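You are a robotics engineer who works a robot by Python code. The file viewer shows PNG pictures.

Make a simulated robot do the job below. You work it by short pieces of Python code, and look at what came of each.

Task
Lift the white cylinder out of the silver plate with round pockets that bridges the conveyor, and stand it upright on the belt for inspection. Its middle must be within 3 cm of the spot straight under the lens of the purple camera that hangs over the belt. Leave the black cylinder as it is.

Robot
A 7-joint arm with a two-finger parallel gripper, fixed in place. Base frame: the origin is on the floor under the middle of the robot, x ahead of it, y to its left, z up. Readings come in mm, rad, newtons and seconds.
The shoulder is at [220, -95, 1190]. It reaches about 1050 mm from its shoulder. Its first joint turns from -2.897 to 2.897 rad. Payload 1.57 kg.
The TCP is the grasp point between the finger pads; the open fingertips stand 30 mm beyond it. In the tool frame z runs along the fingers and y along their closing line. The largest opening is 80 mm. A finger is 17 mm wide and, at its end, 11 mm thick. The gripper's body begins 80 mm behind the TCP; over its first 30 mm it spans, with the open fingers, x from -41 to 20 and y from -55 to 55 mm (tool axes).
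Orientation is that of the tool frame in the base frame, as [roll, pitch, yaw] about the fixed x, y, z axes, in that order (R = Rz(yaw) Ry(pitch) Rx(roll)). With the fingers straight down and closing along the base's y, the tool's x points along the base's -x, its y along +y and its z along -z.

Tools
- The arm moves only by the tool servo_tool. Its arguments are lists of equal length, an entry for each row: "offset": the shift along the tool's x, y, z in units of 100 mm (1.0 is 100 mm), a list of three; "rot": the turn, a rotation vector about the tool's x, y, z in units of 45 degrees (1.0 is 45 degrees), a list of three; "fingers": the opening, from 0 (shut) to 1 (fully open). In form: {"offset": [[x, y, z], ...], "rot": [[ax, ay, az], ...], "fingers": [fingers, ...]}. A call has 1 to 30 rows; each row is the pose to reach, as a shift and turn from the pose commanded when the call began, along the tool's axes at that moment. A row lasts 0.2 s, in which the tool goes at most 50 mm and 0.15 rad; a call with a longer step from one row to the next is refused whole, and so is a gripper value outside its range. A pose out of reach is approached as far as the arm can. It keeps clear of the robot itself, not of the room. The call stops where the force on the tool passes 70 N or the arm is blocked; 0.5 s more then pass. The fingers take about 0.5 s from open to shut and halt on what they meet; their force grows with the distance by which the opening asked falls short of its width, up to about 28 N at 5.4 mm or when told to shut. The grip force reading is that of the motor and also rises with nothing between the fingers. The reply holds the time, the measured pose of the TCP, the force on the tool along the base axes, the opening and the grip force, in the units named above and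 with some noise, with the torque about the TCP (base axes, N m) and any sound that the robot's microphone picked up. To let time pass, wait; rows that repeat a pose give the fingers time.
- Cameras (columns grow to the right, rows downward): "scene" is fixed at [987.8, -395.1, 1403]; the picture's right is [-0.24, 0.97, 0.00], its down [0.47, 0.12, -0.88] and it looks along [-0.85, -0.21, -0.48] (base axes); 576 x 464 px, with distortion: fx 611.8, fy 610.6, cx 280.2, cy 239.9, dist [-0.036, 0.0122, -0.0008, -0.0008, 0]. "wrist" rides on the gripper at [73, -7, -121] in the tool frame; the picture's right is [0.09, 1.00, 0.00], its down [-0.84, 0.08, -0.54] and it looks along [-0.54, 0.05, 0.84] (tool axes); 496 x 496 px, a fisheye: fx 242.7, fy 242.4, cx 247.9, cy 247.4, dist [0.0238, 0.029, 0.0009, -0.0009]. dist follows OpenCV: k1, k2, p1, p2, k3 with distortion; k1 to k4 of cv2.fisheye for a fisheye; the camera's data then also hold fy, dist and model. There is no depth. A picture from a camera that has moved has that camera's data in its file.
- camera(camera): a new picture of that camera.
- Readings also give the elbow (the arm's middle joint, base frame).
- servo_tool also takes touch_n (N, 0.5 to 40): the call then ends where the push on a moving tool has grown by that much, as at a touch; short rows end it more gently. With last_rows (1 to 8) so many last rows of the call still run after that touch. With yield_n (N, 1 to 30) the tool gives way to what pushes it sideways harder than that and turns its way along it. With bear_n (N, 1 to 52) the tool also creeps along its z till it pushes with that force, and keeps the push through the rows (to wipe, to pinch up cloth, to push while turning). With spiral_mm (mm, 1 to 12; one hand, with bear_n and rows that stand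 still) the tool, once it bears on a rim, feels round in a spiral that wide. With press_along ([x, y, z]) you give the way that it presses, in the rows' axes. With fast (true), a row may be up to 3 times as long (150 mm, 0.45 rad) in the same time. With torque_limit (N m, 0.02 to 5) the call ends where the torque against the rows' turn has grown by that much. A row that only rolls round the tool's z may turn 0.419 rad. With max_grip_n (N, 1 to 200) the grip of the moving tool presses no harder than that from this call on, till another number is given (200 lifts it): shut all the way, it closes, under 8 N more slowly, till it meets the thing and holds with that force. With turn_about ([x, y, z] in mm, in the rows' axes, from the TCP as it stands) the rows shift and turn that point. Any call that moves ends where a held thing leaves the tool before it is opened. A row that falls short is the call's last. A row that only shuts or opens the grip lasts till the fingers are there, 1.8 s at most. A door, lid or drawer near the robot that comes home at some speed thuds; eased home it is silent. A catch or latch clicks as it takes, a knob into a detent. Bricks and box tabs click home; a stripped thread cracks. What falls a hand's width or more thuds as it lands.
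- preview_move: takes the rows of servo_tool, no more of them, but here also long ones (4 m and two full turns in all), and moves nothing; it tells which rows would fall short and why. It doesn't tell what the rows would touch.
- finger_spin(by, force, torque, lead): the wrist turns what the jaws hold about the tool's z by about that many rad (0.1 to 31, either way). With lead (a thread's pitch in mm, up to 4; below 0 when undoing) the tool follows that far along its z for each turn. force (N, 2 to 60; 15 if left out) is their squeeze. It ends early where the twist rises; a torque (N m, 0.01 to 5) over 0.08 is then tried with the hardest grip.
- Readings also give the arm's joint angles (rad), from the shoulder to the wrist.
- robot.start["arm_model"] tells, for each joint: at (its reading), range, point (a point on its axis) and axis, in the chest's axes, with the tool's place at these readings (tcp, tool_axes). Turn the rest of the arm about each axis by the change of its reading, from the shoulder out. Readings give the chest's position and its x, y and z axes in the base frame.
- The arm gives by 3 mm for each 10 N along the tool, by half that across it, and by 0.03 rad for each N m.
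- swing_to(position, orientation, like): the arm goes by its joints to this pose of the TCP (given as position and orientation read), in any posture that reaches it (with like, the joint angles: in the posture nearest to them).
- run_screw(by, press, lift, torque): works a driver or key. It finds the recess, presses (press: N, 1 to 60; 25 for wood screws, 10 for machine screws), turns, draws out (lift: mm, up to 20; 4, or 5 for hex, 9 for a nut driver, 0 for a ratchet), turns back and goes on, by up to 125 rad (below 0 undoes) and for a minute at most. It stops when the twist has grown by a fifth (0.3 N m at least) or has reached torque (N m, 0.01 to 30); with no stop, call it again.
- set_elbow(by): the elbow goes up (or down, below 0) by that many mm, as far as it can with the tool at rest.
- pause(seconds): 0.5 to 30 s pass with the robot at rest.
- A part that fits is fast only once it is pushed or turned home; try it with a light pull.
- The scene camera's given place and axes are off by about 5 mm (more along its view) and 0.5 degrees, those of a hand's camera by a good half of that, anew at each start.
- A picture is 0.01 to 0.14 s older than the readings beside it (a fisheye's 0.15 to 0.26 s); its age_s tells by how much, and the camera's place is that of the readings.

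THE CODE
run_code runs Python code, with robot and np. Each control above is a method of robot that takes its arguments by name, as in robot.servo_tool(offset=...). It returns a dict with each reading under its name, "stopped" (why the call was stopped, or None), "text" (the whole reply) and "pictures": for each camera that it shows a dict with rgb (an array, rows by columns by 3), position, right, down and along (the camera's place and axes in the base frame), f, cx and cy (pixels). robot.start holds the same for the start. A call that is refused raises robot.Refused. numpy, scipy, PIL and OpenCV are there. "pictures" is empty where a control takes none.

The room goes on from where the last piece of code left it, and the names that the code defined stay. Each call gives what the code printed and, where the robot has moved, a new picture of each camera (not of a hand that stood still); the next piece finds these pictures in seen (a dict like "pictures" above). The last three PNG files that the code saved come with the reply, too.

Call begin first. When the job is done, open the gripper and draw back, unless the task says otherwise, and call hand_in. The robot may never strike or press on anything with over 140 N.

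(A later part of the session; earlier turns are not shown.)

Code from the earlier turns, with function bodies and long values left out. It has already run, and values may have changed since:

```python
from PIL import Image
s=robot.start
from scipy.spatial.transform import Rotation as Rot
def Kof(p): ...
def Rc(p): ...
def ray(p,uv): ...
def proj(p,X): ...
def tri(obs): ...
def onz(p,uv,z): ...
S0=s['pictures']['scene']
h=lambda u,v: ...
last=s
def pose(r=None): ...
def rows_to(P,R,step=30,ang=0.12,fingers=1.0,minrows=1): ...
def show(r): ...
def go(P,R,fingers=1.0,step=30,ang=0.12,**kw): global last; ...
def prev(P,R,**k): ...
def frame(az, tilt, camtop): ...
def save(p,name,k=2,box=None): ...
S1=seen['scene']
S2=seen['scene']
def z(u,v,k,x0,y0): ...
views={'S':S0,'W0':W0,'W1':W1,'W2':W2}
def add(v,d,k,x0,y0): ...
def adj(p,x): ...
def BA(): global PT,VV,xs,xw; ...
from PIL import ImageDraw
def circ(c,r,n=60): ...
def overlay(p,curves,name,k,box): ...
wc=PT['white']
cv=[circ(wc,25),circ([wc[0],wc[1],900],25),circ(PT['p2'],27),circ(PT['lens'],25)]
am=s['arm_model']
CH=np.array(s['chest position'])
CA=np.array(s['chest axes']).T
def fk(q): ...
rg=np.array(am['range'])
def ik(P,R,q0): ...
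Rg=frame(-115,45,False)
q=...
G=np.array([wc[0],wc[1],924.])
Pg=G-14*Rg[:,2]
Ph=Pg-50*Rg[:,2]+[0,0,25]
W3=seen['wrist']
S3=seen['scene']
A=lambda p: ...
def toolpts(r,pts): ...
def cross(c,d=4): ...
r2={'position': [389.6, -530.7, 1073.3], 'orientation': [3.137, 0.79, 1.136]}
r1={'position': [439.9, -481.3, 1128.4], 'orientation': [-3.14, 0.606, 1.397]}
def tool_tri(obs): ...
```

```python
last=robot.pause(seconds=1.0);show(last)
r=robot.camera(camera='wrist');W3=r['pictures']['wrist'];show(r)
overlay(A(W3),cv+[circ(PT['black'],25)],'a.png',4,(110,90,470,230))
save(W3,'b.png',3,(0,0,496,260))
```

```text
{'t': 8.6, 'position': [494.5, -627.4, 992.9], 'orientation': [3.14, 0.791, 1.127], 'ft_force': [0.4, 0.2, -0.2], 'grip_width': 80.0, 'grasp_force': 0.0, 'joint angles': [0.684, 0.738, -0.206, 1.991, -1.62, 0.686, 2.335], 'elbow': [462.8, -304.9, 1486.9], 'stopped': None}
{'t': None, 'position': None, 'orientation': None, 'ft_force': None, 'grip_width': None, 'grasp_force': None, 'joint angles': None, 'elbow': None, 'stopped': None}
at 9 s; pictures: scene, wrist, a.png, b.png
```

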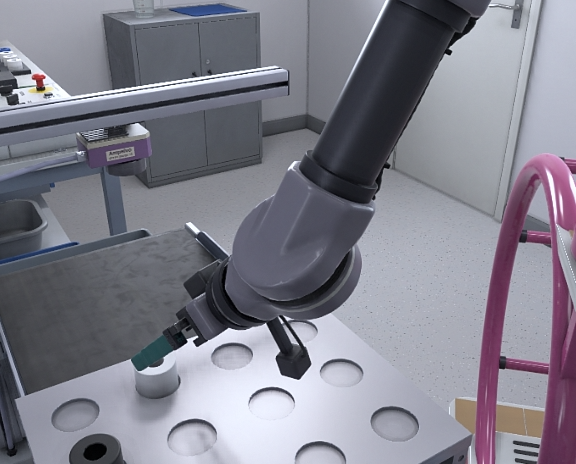

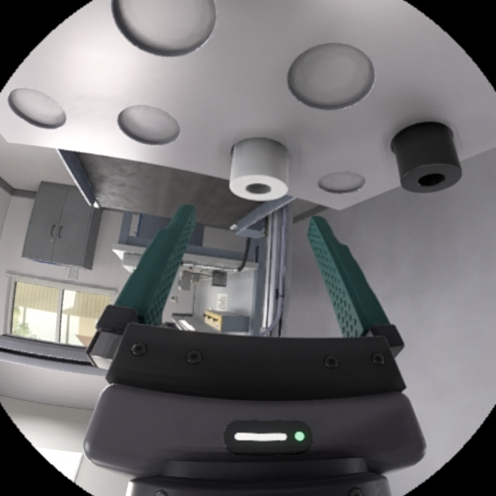

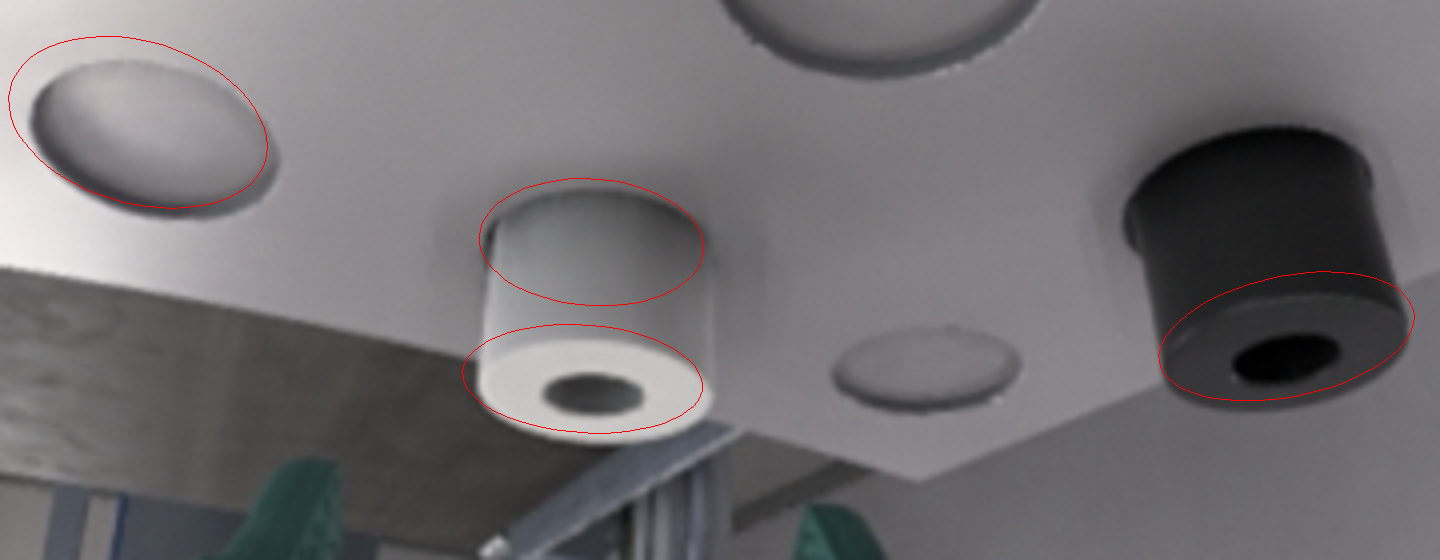

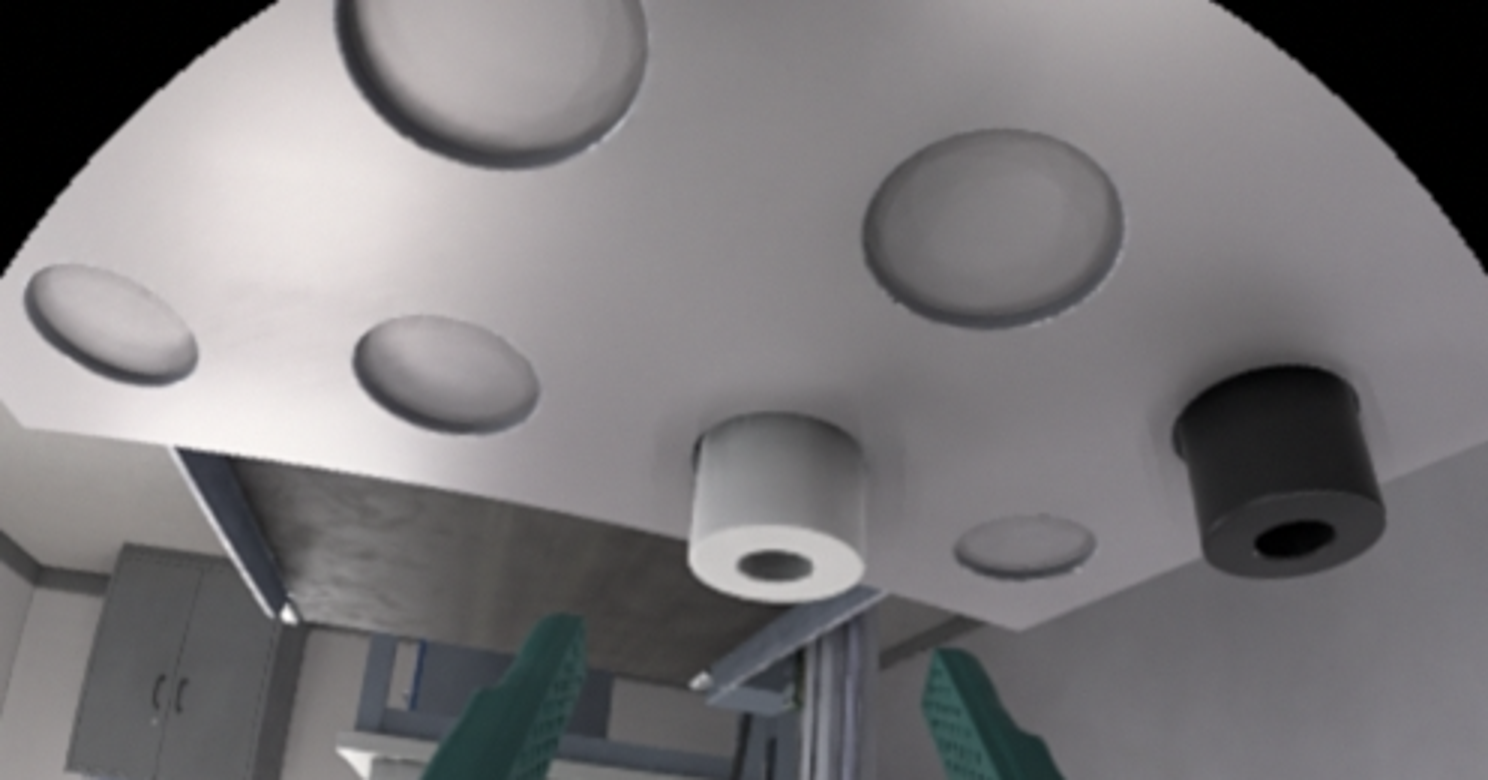

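```python
views['W3']=W3
add('W3',dict(white=(775,565),black=(1294,539),p3=(1025,546),c3=(1019,630),c1=(22,427),p1=(112,324),p2=(447,374),p6=(993,228),railend=(290,621)),3,0,0)
BA()
wc=PT['white']
cv=[circ(wc,25),circ([wc[0],wc[1],PT['p2'][2]],25),circ(PT['p2'],26.5),circ(PT['lens'],25)]
overlay(VV['W3'],cv+[circ(PT['black'],25)],'a.png',4,(110,90,470,230))
```

```text
rms px 0.28668465711585517 [ 1.923   0.953  -1.4367  0.0032  0.0019  0.0093] [-2.4552 -0.0786 -1.4681 -0.0007 -0.009  -0.0021]
[[ 0.      0.      0.      0.      0.      0.    ]
 [-0.0224  0.2742 -0.2087 -0.0006 -0.0009 -0.0005]
 [ 0.0611  0.5003 -0.0063 -0.0004  0.0007  0.0004]
 [ 0.319  -0.2092  0.9302 -0.0003  0.0004 -0.0003]
 [-0.6247 -0.6294 -0.5925  0.0013 -0.0013 -0.    ]]
beamend [  61.7 -607.1 1163.6]
black [ 617.3 -675.2  933.5]
c1 [ 248.9 -530.7  900.6]
c2 [ 475.6 -306.8  899.1]
c3 [ 540.2 -826.7  898.1]
camc [ 284.3 -835.6 1089. ]
label [ 254.9 -804.2 1101.7]
lens [ 223.6 -815.3 1066.1]
p1 [ 334.  -531.2  897.6]
p2 [ 404.4 -602.4  897.2]
p3 [ 545.1 -744.8  897.2]
p4 [ 405.1 -461.   898.2]
p5 [ 475.5 -531.6  897.9]
p6 [ 545.9 -602.9  897.1]
p7 [ 475.5 -390.3  897.6]
railend [ -88.5 -860.   814.5]
white [ 475.1 -674.2  933.3]
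at 9 s; pictures: a.png
```

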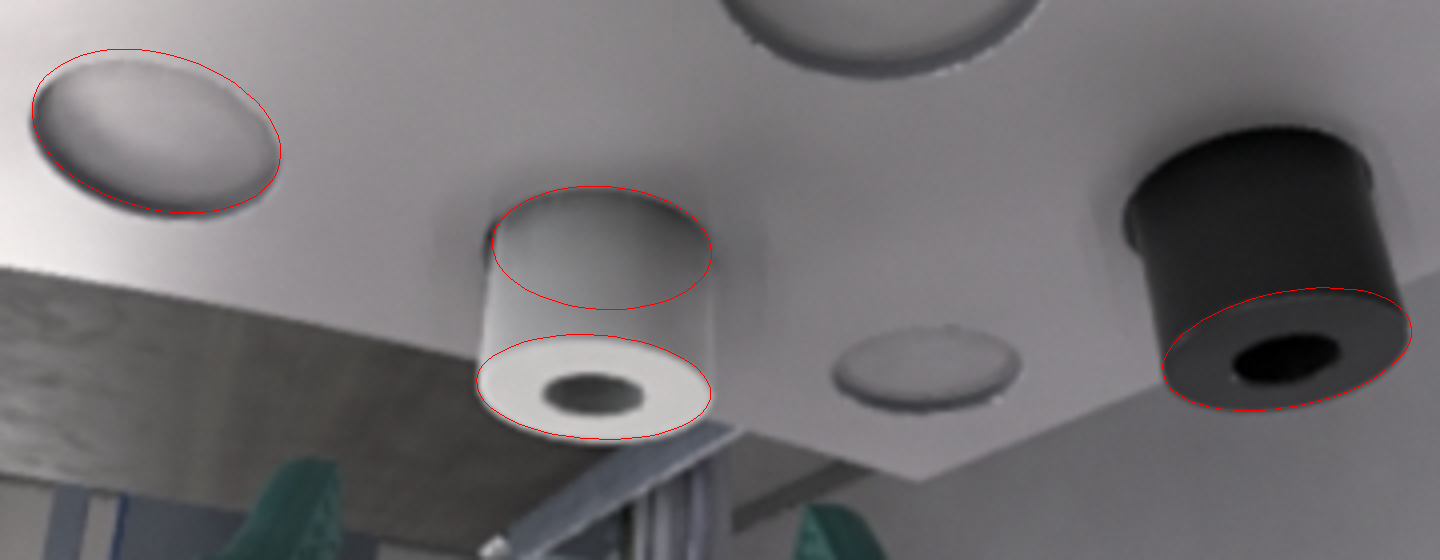

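```python
G=np.array([wc[0],wc[1],922.5]); Pg=G-14*Rg[:,2]; print(Pg)
go(Pg-15*Rg[:,2]+[0,0,12],Rg,step=12,touch_n=8)
if not last['stopped']: go(Pg,Rg,step=4,touch_n=6)
```

```text
[ 479.27870444 -665.24987138  932.39949494]
{'t': 11.0, 'position': [481.7, -657.1, 954.8], 'orientation': [-3.14, 0.777, 1.138], 'ft_force': [0.3, 0.4, 0.2], 'grip_width': 80.0, 'grasp_force': 0.0, 'joint angles': [0.731, 0.834, -0.223, 1.927, -1.674, 0.618, 2.4], 'elbow': [473.4, -333.6, 1453.7], 'stopped': None}
{'t': 12.7, 'position': [479.6, -664.7, 933.3], 'orientation': [3.14, 0.783, 1.134], 'ft_force': [0.3, 0.6, -1.1], 'grip_width': 80.0, 'grasp_force': 0.1, 'joint angles': [0.735, 0.887, -0.234, 1.904, -1.723, 0.604, 2.47], 'elbow': [484.8, -344.6, 1433.5], 'stopped': None}
at 13 s; pictures: scene, wrist
```

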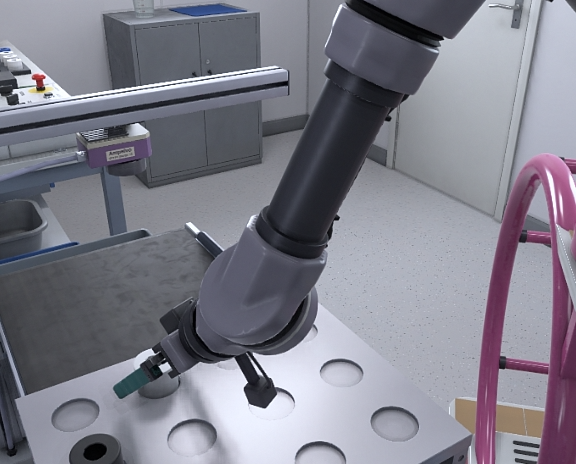

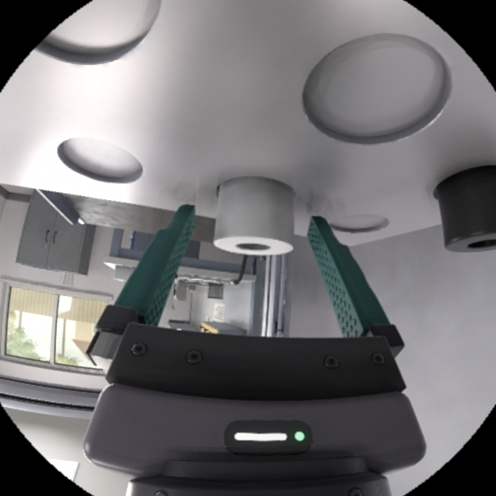

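```python
W4=seen['wrist']
overlay(A(W4),cv,'a.png',5,(160,150,350,290))
fs=[0.85,0.72,0.65,0.6,0.5,0.3,0,0]
last=robot.servo_tool(offset=[[0,0,0]]*len(fs),rot=[[0,0,0]]*len(fs),fingers=fs);print(last['text'])
```

```text
t: 15.1
position: [479.5, -664.9, 933.4]
orientation: [-3.141, 0.791, 1.135]
ft_force: [0.2, 1.7, 2.4]
mean force: [0.25, 0.24, 0.56]
wrist_torque: [-0.03, -0.06, 0.07]
grip_width: 49.2
grasp_force: 27.2
joint angles: [0.73, 0.888, -0.237, 1.904, -1.73, 0.609, 2.475]
elbow: [485.2, -345.3, 1432.5]
joints allow a turn about the tool's z of: [0.524, -5.411]
chest position: [220.5, -2.2, 1189.2]
chest axes: [[1.0, 0.0, -0.0009], [0.0, 1.0, 0.0015], [0.0009, -0.0015, 1.0]]
at 15 s; pictures: scene, wrist, a.png
```

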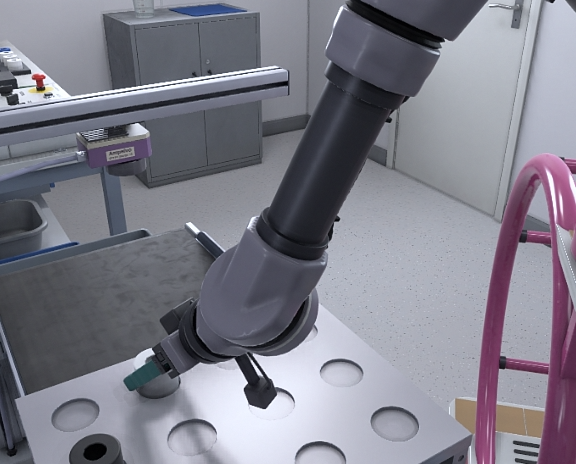

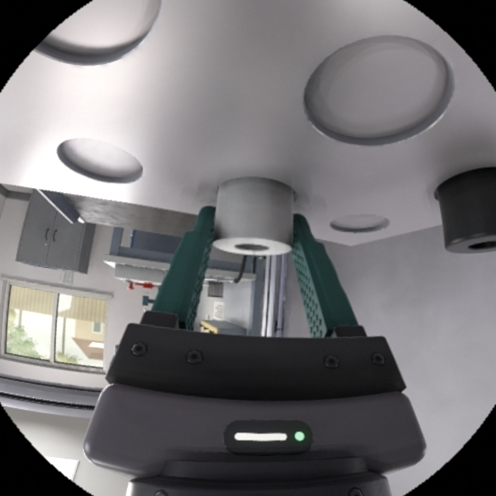

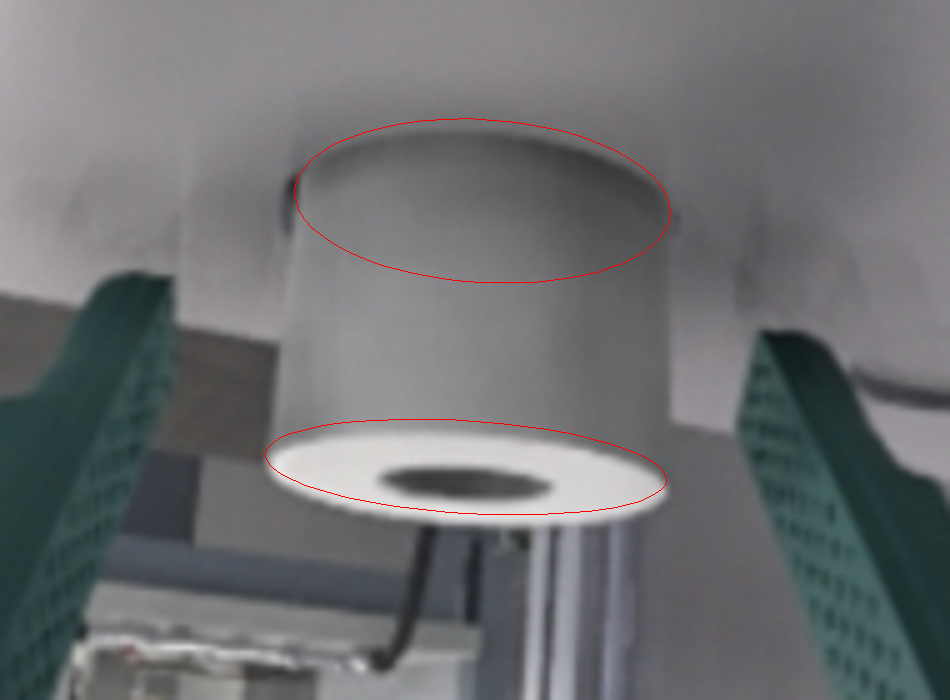

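```python
W5=seen['wrist']; Pgr,Rgr=pose()
go(Pgr+[0,0,14],Rgr,fingers=0,step=3,touch_n=15)
if not last['stopped']: go(Pgr+[0,0,55],Rgr,fingers=0,step=12)
last=robot.pause(seconds=0.7);print(last['text'])
```

```text
{'t': 16.5, 'position': [479.2, -665.2, 946.7], 'orientation': [-3.14, 0.788, 1.137], 'ft_force': [-0.2, 0.4, -2.2], 'grip_width': 49.2, 'grasp_force': 27.8, 'joint angles': [0.731, 0.86, -0.237, 1.911, -1.7, 0.613, 2.431], 'elbow': [475.8, -342.1, 1446.2], 'stopped': None}
{'t': 17.7, 'position': [478.3, -666.4, 989.2], 'orientation': [-3.139, 0.79, 1.137], 'ft_force': [-0.1, -1.3, -1.2], 'grip_width': 49.2, 'grasp_force': 27.4, 'joint angles': [0.75, 0.773, -0.215, 1.925, -1.623, 0.641, 2.293], 'elbow': [457.7, -329.9, 1472.5], 'stopped': None}
t: 18.4
position: [478.5, -666.5, 988.8]
orientation: [-3.138, 0.789, 1.139]
ft_force: [-0.4, 0.4, 0.1]
mean force: [0.1, -0.04, -0.92]
wrist_torque: [0.0, -0.03, 0.01]
grip_width: 49.2
grasp_force: 27.2
joint angles: [0.75, 0.773, -0.215, 1.925, -1.625, 0.641, 2.295]
elbow: [457.1, -327.3, 1474.3]
chest position: [220.5, -2.3, 1189.2]
chest axes: [[1.0, 0.0, -0.0009], [0.0, 1.0, 0.0016], [0.0009, -0.0016, 1.0]]
at 18 s; pictures: scene, wrist
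```

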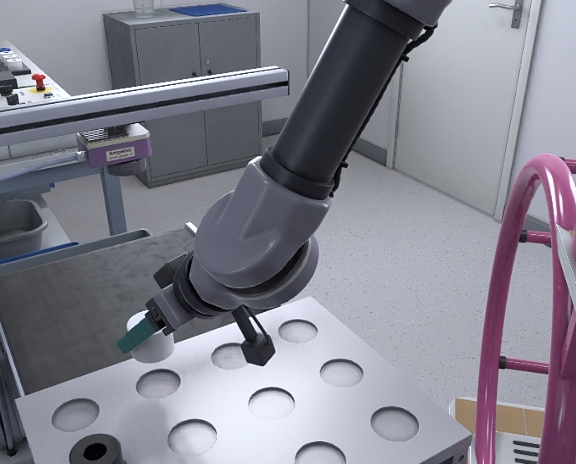

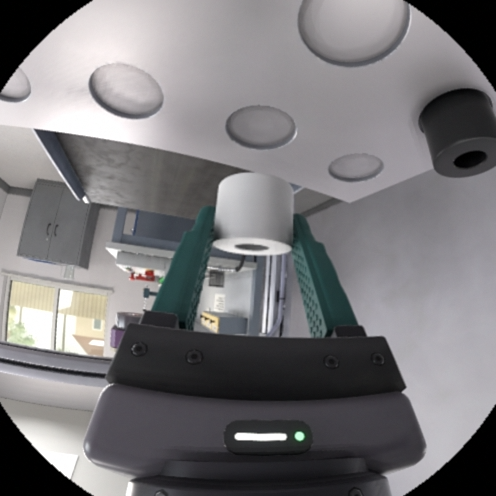

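```python
uv2=lambda u,v,zz:np.array([(v-u)/2**.5,-(u+v)/2**.5,zz])
Rp=Rot.from_euler('z',-15,degrees=True).as_matrix()@Rgr
PA=uv2(300,735,975)
prev(PA,Rp)
go(PA,Rp,fingers=0,step=16)
```

```text
every row is in reach
{'t': 21.2, 'position': [307.8, -728.8, 976.8], 'orientation': [3.138, 0.795, 0.864], 'ft_force': [-0.6, -0.2, 0.2], 'grip_width': 49.2, 'grasp_force': 27.6, 'joint angles': [0.976, 0.826, -0.307, 1.892, -1.593, 0.56, 2.33], 'elbow': [404.1, -389.0, 1458.4], 'stopped': None}
at 21 s; pictures: scene, wrist
```

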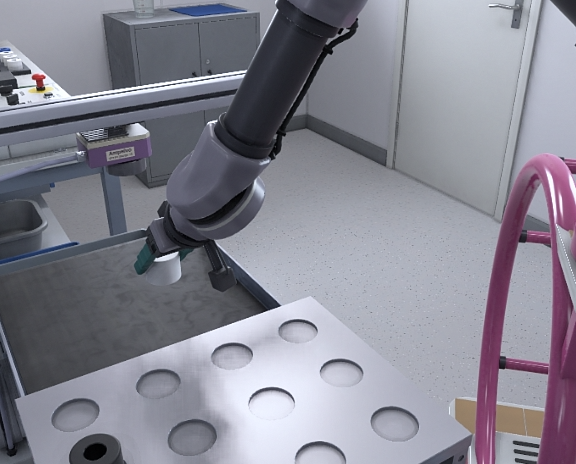

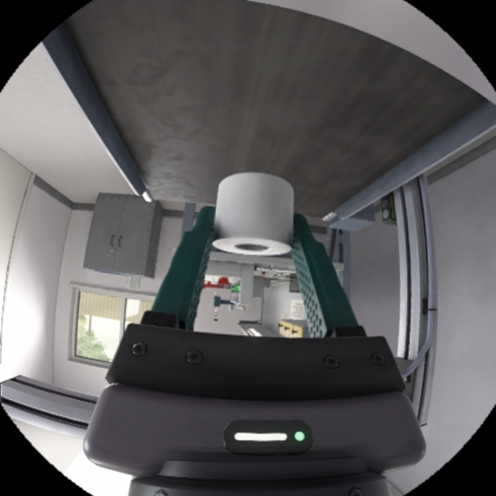

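```python
W6=seen['wrist']
go(uv2(345,735,922),Rp,fingers=0,step=10,touch_n=8)
off=Rgr.T@(np.array([wc[0],wc[1],Pgr[2]])-Pgr); print(off)
L=PT['lens']
PC=np.array([L[0],L[1],912.])-Rp@off; print(PC)
prev(PC-[0,0,60],Rp)
```

```text
{'t': 24.5, 'position': [276.2, -763.7, 919.9], 'orientation': [3.134, 0.789, 0.87], 'ft_force': [-0.5, 0.2, -0.9], 'grip_width': 49.2, 'grasp_force': 27.3, 'joint angles': [1.042, 0.967, -0.332, 1.789, -1.688, 0.471, 2.454], 'elbow': [400.4, -430.5, 1405.4], 'stopped': None}
[-7.24937402 -0.05388114  7.33108526]
[ 230.29374359 -807.42022652  912.        ]
every row is in reach
at 24 s; pictures: scene, wrist
```

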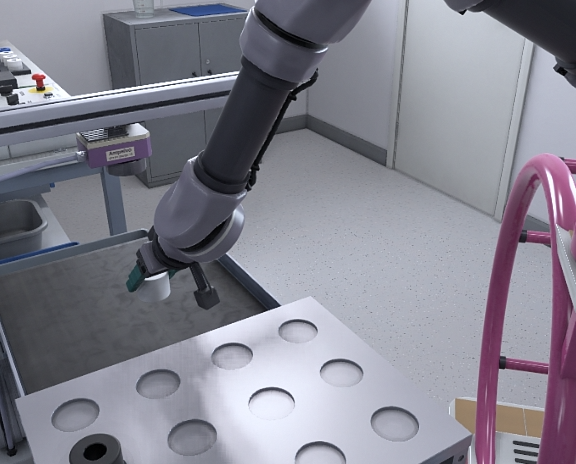

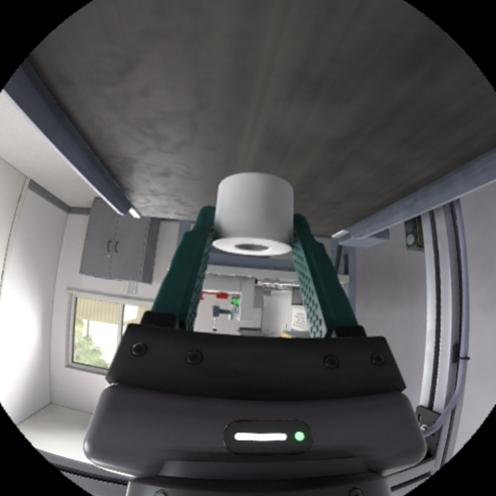

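```python
W7=seen['wrist']
go(PC,Rp,fingers=0,step=10,touch_n=8)
save(W6,'a.png',3,(0,0,496,260));save(W7,'b.png',3,(0,0,496,260))
```

```text
{'t': 27.6, 'position': [231.0, -808.1, 911.7], 'orientation': [-3.137, 0.796, 0.875], 'ft_force': [-0.7, 0.2, -1.6], 'grip_width': 49.2, 'grasp_force': 27.7, 'joint angles': [1.134, 1.026, -0.346, 1.676, -1.658, 0.419, 2.379], 'elbow': [374.2, -456.5, 1383.7], 'stopped': None}
at 28 s; pictures: scene, wrist, a.png, b.png
```

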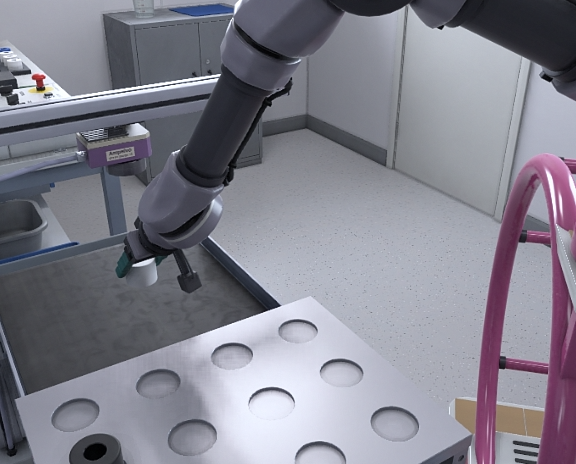

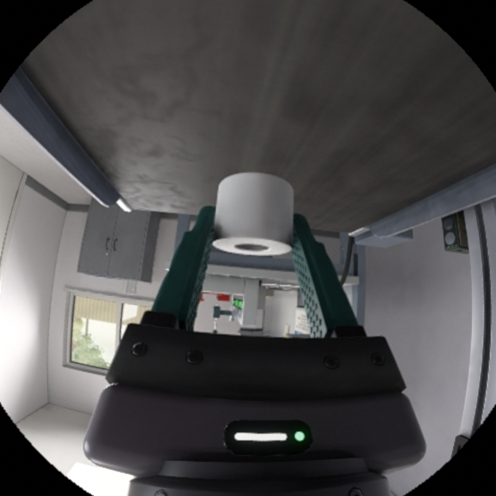

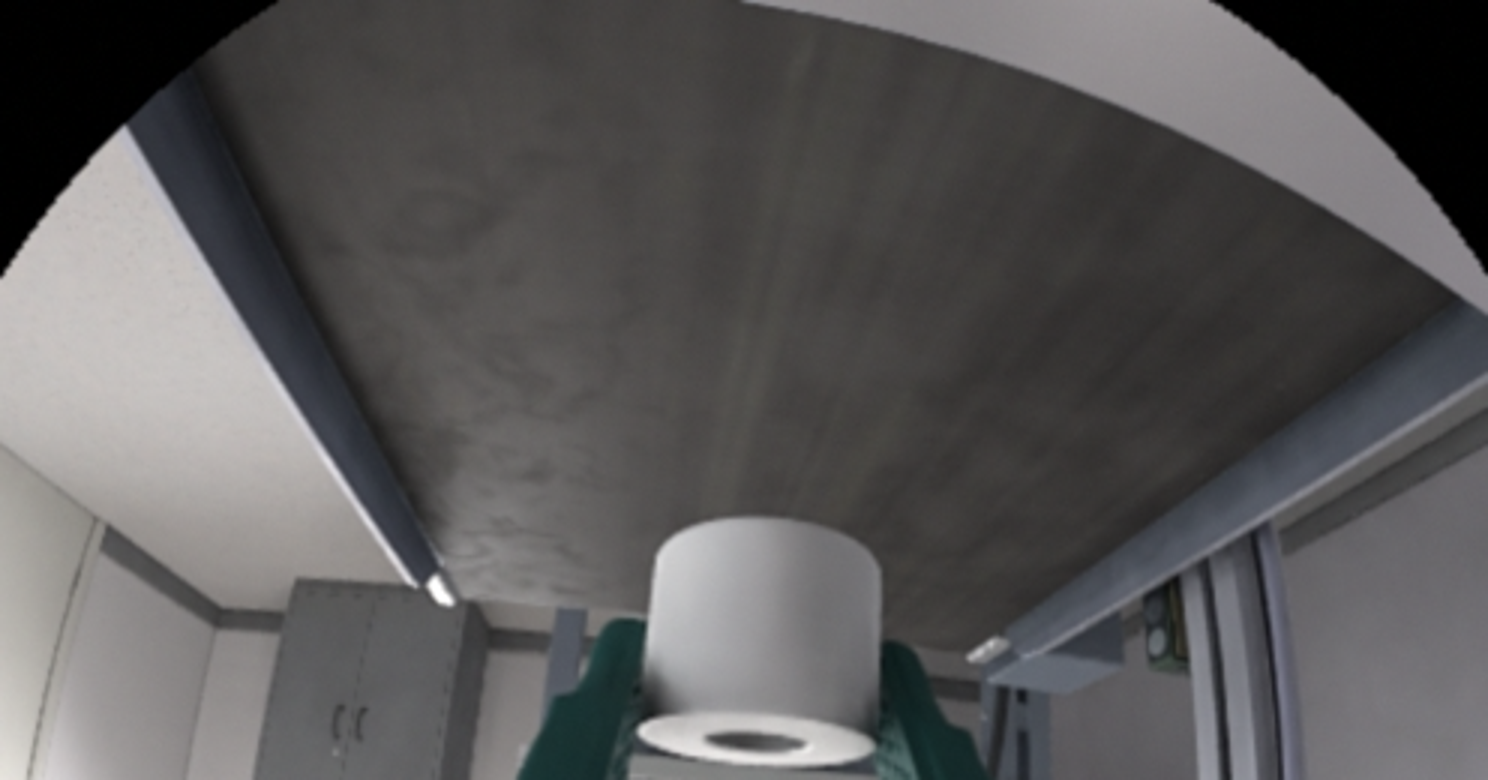

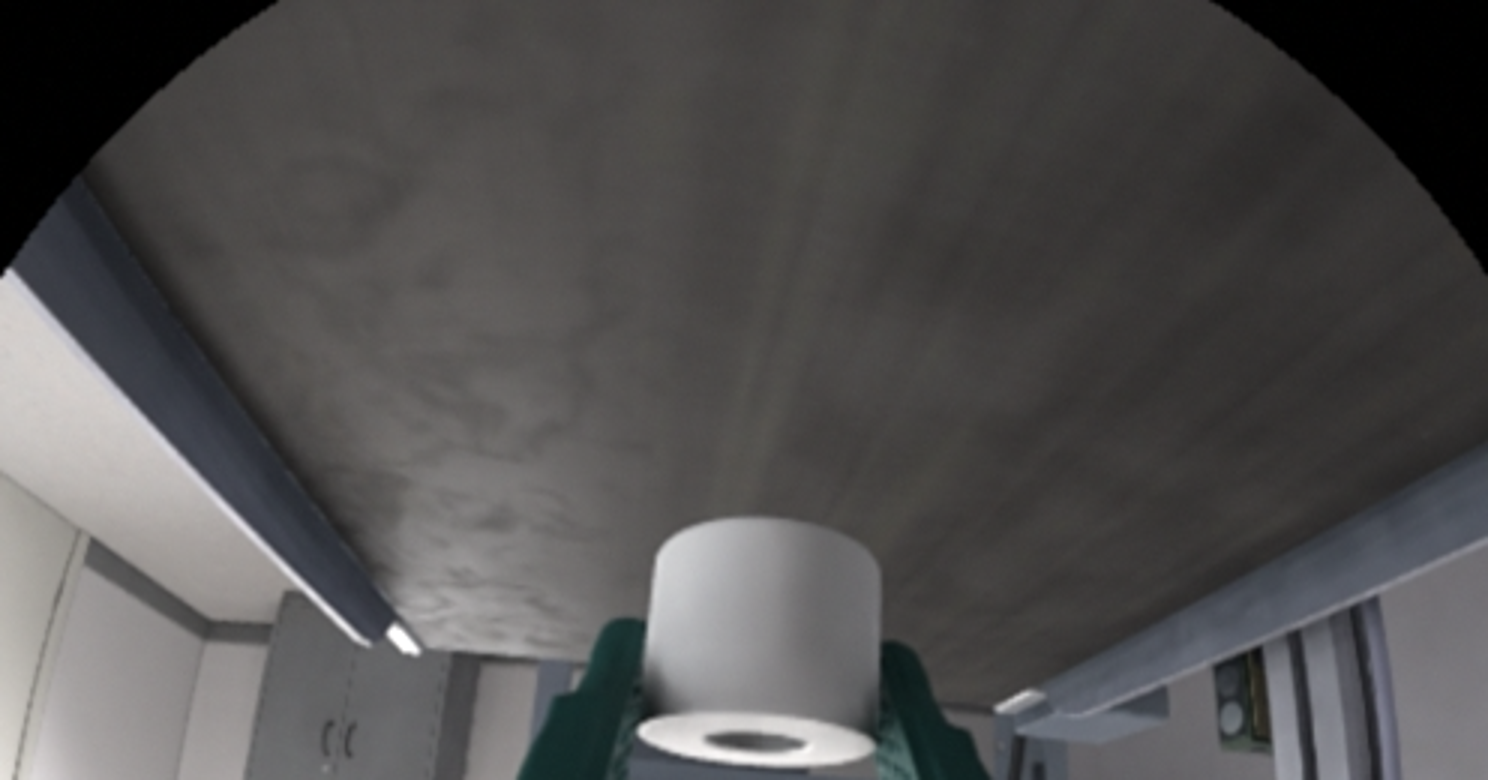

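```python
for a,b in [((440,222),(335,200)),((492,252),(432,272)),((535,473),(492,521)),((520,160),(440,100)),((1281,386),(1427,435))]:
    print(tri([(A(W6),z(*a,3,0,0)),(A(W7),z(*b,3,0,0))]))
```

```text
(array([ 209.6, -669. ,  805.5]), [2.5, 2.5])
(array([ 148. , -717.4,  741.8]), [3.0, 3.0])
(array([  82.6, -807.9,  793.3]), [0.0, 0.0])
(array([ 255.9, -671. ,  813.2]), [3.2, 3.2])
(array([ 433.1, -858.5,  829.7]), [1.9, 1.9])
at 28 s; pictures: none, as the robot has not moved
```

```python
go([PC[0],PC[1],878],Rp,fingers=0,step=4,touch_n=4)
if not last['stopped']:
    go([PC[0],PC[1],840],Rp,fingers=0,step=1.4,touch_n=3)
print(last['text'])
last=robot.pause(seconds=0.7);print(last['text'])
```

```text
{'t': 29.7, 'position': [230.4, -807.2, 879.7], 'orientation': [3.14, 0.787, 0.872], 'ft_force': [-0.3, 0.2, -1.4], 'grip_width': 49.2, 'grasp_force': 27.7, 'joint angles': [1.148, 1.084, -0.33, 1.651, -1.73, 0.421, 2.464], 'elbow': [371.3, -465.5, 1358.7], 'stopped': None}
{'t': 33.6, 'position': [230.2, -806.9, 859.4], 'orientation': [3.14, 0.787, 0.872], 'ft_force': [-0.9, -0.2, -1.2], 'grip_width': 49.2, 'grasp_force': 27.2, 'joint angles': [1.148, 1.124, -0.33, 1.632, -1.763, 0.421, 2.515], 'elbow': [376.9, -473.2, 1344.0], 'stopped': "stopped in row 17: the force on the tool changed by as much as was asked; the commanded pose now lies on the row's line, as far along as the tool got"}
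t: 33.6
position: [230.2, -806.9, 859.4]
orientation: [3.14, 0.787, 0.872]
ft_force: [-0.9, -0.2, -1.2]
wrist_torque: [0.03, 0.01, 0.02]
grip_width: 49.2
grasp_force: 27.2
joint angles: [1.148, 1.124, -0.33, 1.632, -1.763, 0.421, 2.515]
elbow: [376.9, -473.2, 1344.0]
joints allow a turn about the tool's z of: [1.396, -5.585]
chest position: [221.2, -2.1, 1188.9]
chest axes: [[1.0, 0.0, -0.0008], [0.0, 1.0, 0.0021], [0.0008, -0.0021, 1.0]]
stopped in row 17: the force on the tool changed by as much as was asked; the commanded pose now lies on the row's line, as far along as the tool got
t: 34.3
position: [229.7, -806.4, 859.2]
orientation: [3.14, 0.789, 0.872]
ft_force: [0.6, 0.3, 0.1]
mean force: [0.47, -0.18, -0.37]
wrist_torque: [-0.05, 0.02, -0.01]
grip_width: 49.2
grasp_force: 28.0
joint angles: [1.148, 1.124, -0.332, 1.634, -1.775, 0.421, 2.527]
elbow: [378.9, -474.2, 1343.8]
chest position: [221.2, -2.0, 1188.9]
chest axes: [[1.0, 0.0, -0.0008], [0.0, 1.0, 0.002], [0.0008, -0.002, 1.0]]
at 34 s; pictures: scene, wrist
```

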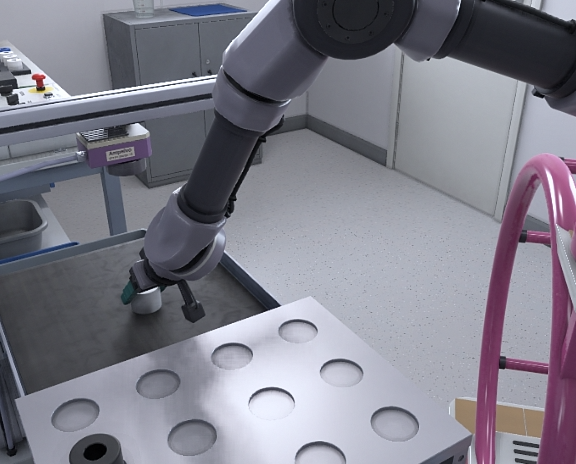

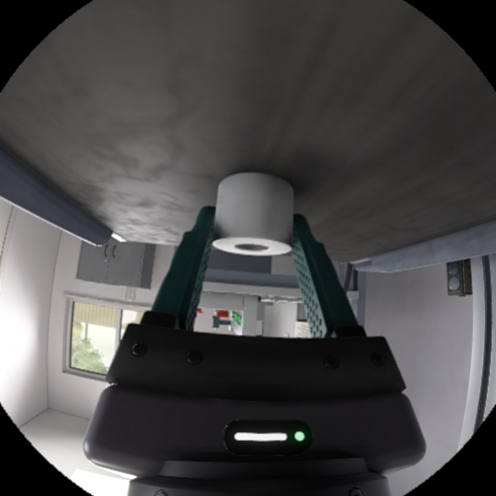

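```python
p,R=pose()
go(p-[0,0,1.5],R,fingers=0,step=0.5,touch_n=5)
last=robot.pause(seconds=0.7);print(last['text'])
```

```text
{'t': 35.0, 'position': [229.7, -806.4, 859.2], 'orientation': [3.14, 0.789, 0.871], 'ft_force': [1.5, 1.8, 4.2], 'grip_width': 49.2, 'grasp_force': 27.4, 'joint angles': [1.148, 1.124, -0.332, 1.634, -1.773, 0.421, 2.527], 'elbow': [378.9, -474.2, 1343.8], 'stopped': None}
t: 35.7
position: [229.7, -806.4, 859.1]
orientation: [3.14, 0.789, 0.871]
ft_force: [1.3, 1.6, 3.6]
mean force: [1.13, 1.65, 3.61]
wrist_torque: [-0.06, 0.06, -0.04]
grip_width: 49.2
grasp_force: 27.1
joint angles: [1.148, 1.124, -0.332, 1.634, -1.773, 0.421, 2.527]
elbow: [378.9, -474.2, 1343.8]
chest position: [221.2, -1.7, 1188.9]
chest axes: [[1.0, 0.0, -0.0008], [0.0, 1.0, 0.0018], [0.0008, -0.0018, 1.0]]
at 36 s; pictures: scene, wrist
```

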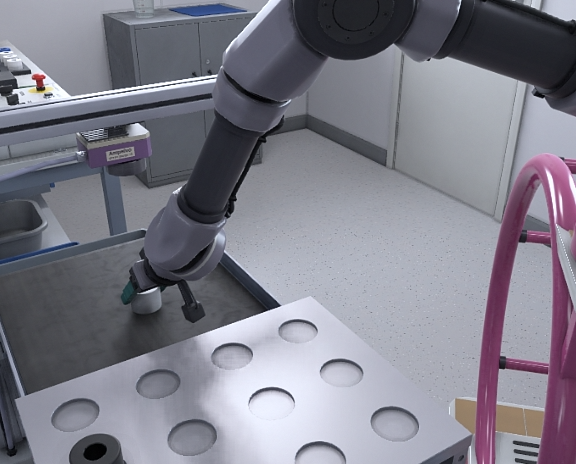

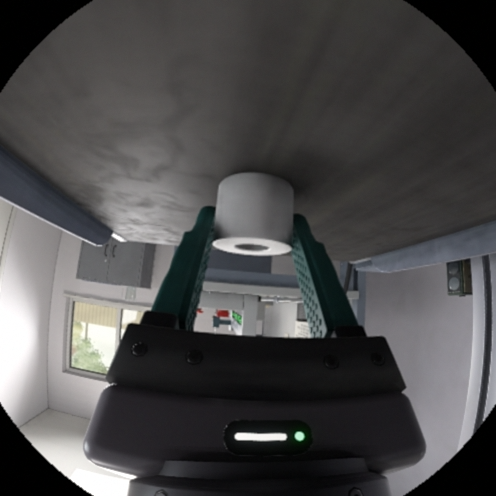

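```python
Pset,Rset=pose()
fs=[0.62,0.7,0.85,1,1,1]
last=robot.servo_tool(offset=[[0,0,0]]*len(fs),rot=[[0,0,0]]*len(fs),fingers=fs);show(last)
if last['grip_width']>75:
    go(Pset+[5,5,58],Rset,fingers=1,step=6,touch_n=8)
```

```text
{'t': 38.4, 'position': [229.7, -806.9, 859.4], 'orientation': [-3.142, 0.789, 0.871], 'ft_force': [-1.1, 0.5, 0.4], 'grip_width': 80.1, 'grasp_force': 0.0, 'joint angles': [1.148, 1.124, -0.332, 1.632, -1.765, 0.421, 2.519], 'elbow': [378.9, -474.2, 1343.8], 'stopped': None}
{'t': 41.0, 'position': [233.7, -801.4, 914.7], 'orientation': [-3.142, 0.789, 0.872], 'ft_force': [-0.4, -0.2, 0.7], 'grip_width': 80.1, 'grasp_force': 0.1, 'joint angles': [1.138, 1.009, -0.33, 1.691, -1.66, 0.428, 2.37], 'elbow': [370.1, -455.2, 1387.3], 'stopped': None}
at 41 s; pictures: scene, wrist
```

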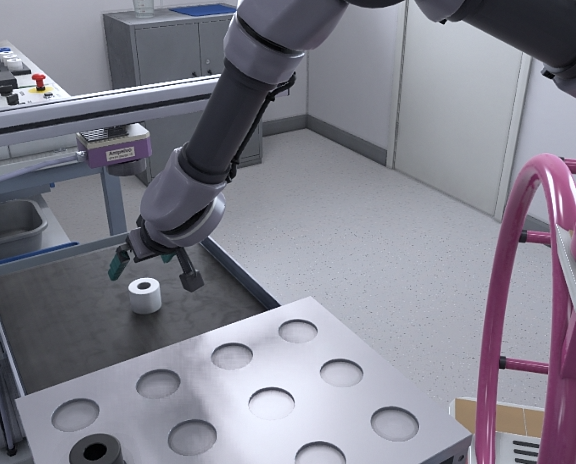

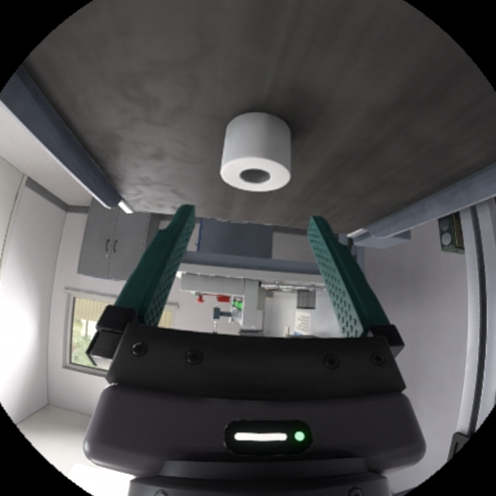

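```python
W8=seen['wrist']
go(uv2(345,735,930),Rp,step=12,touch_n=10)
if not last['stopped']: go(uv2(280,725,990),Rp,step=15)
Rv=frame(-120,52,False)
if not last['stopped']:
    prev([370,-570,1050],Rv); go([370,-570,1050],Rv,step=20)
last=robot.pause(seconds=1.0)
```

```text
{'t': 43.8, 'position': [276.1, -763.5, 931.7], 'orientation': [-3.142, 0.789, 0.871], 'ft_force': [0.6, 1.2, -0.4], 'grip_width': 80.1, 'grasp_force': 0.0, 'joint angles': [1.044, 0.942, -0.326, 1.799, -1.662, 0.483, 2.41], 'elbow': [393.4, -423.8, 1415.9], 'stopped': None}
{'t': 45.5, 'position': [314.2, -710.1, 989.6], 'orientation': [-3.134, 0.795, 0.88], 'ft_force': [-0.6, 0.0, 0.5], 'grip_width': 80.1, 'grasp_force': 0.1, 'joint angles': [0.941, 0.784, -0.318, 1.943, -1.59, 0.571, 2.327], 'elbow': [405.3, -371.8, 1474.1], 'stopped': None}
every row is in reach
{'t': 47.6, 'position': [370.4, -570.3, 1049.9], 'orientation': [3.139, 0.902, 1.049], 'ft_force': [0.6, -0.4, -0.3], 'grip_width': 80.1, 'grasp_force': 0.1, 'joint angles': [0.656, 0.538, -0.319, 2.334, -1.923, 0.771, 2.611], 'elbow': [417.9, -259.5, 1546.5], 'stopped': None}
at 49 s; pictures: scene, wrist
```

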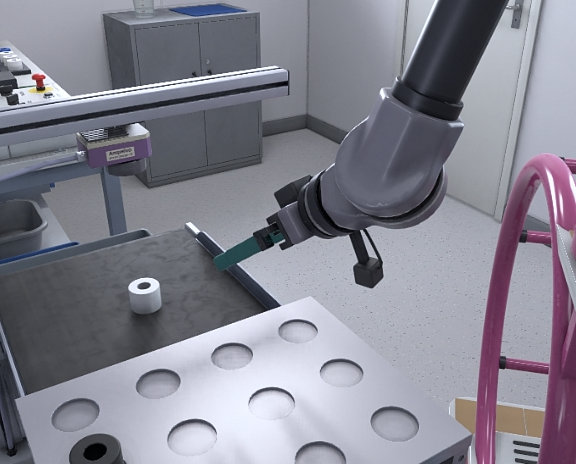

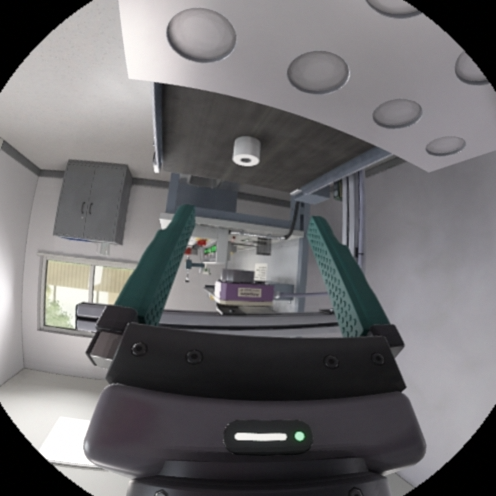

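```python
W9=seen['wrist'];S9=seen['scene']
cv2_=[circ(L,25),np.linspace(L,[L[0],L[1],819],20),circ([L[0],L[1],859],30)]
overlay(A(W9),cv2_,'a.png',5,(180,120,320,320))
overlay(A(S9),cv2_,'b.png',5,(60,120,220,330))
print('cyl',tri([(A(W9),(246.3,159.5)),(A(S9),(144.3,285.3)),(A(W8),(255,175.7))]))
print('lens',tri([(A(W9),(238.3,270)),(A(S9),z(532,468,8,60,110))]),L)
Image.fromarray(np.hstack([S0['rgb'][400:464,40:160],S9['rgb'][400:464,40:160]])).resize((960,256),Image.BICUBIC).save('c.png')
```

```text
cyl (array([ 225.4, -810.4,  862.2]), [1.9, 0.3, 2.2])
lens (array([ 225.9, -814.1, 1067.1]), [0.0, 0.0]) [ 223.62616243 -815.2843539  1066.13165442]
at 49 s; pictures: a.png, b.png, c.png
```

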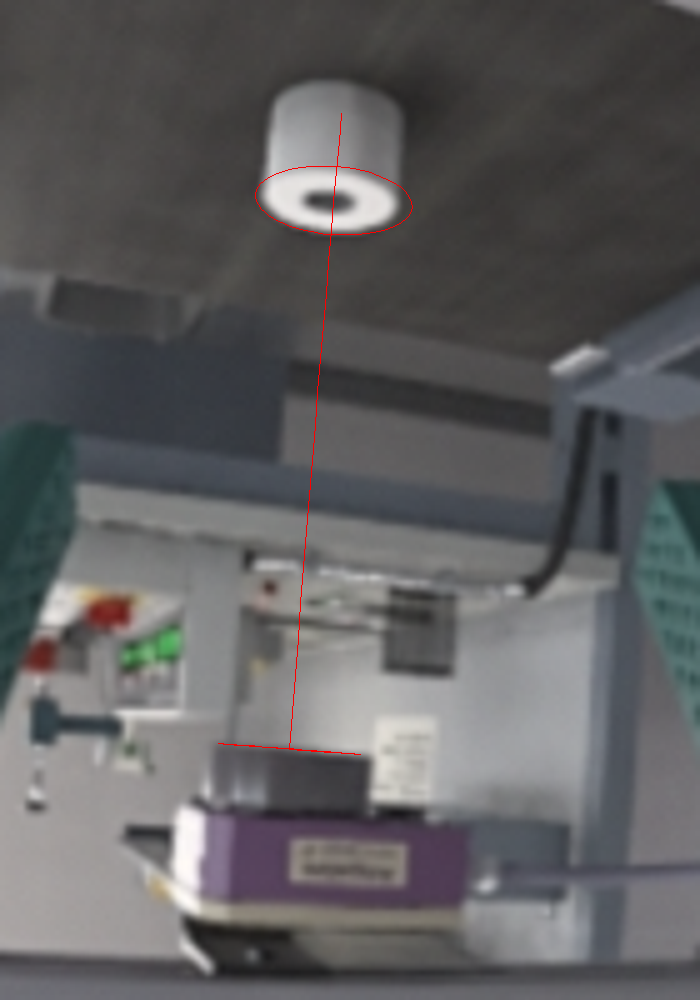

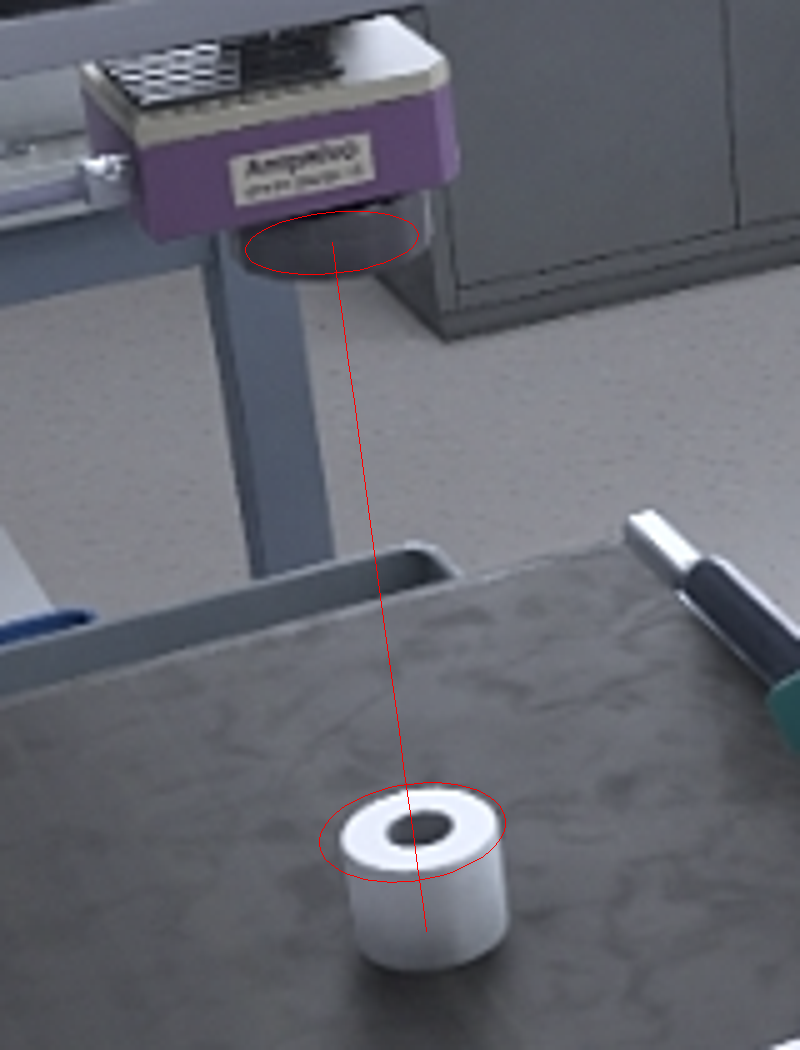

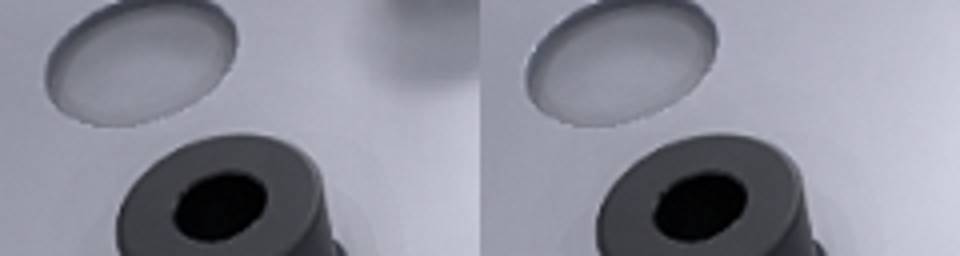

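Request:
hand_in()

```text
Handed in.
```

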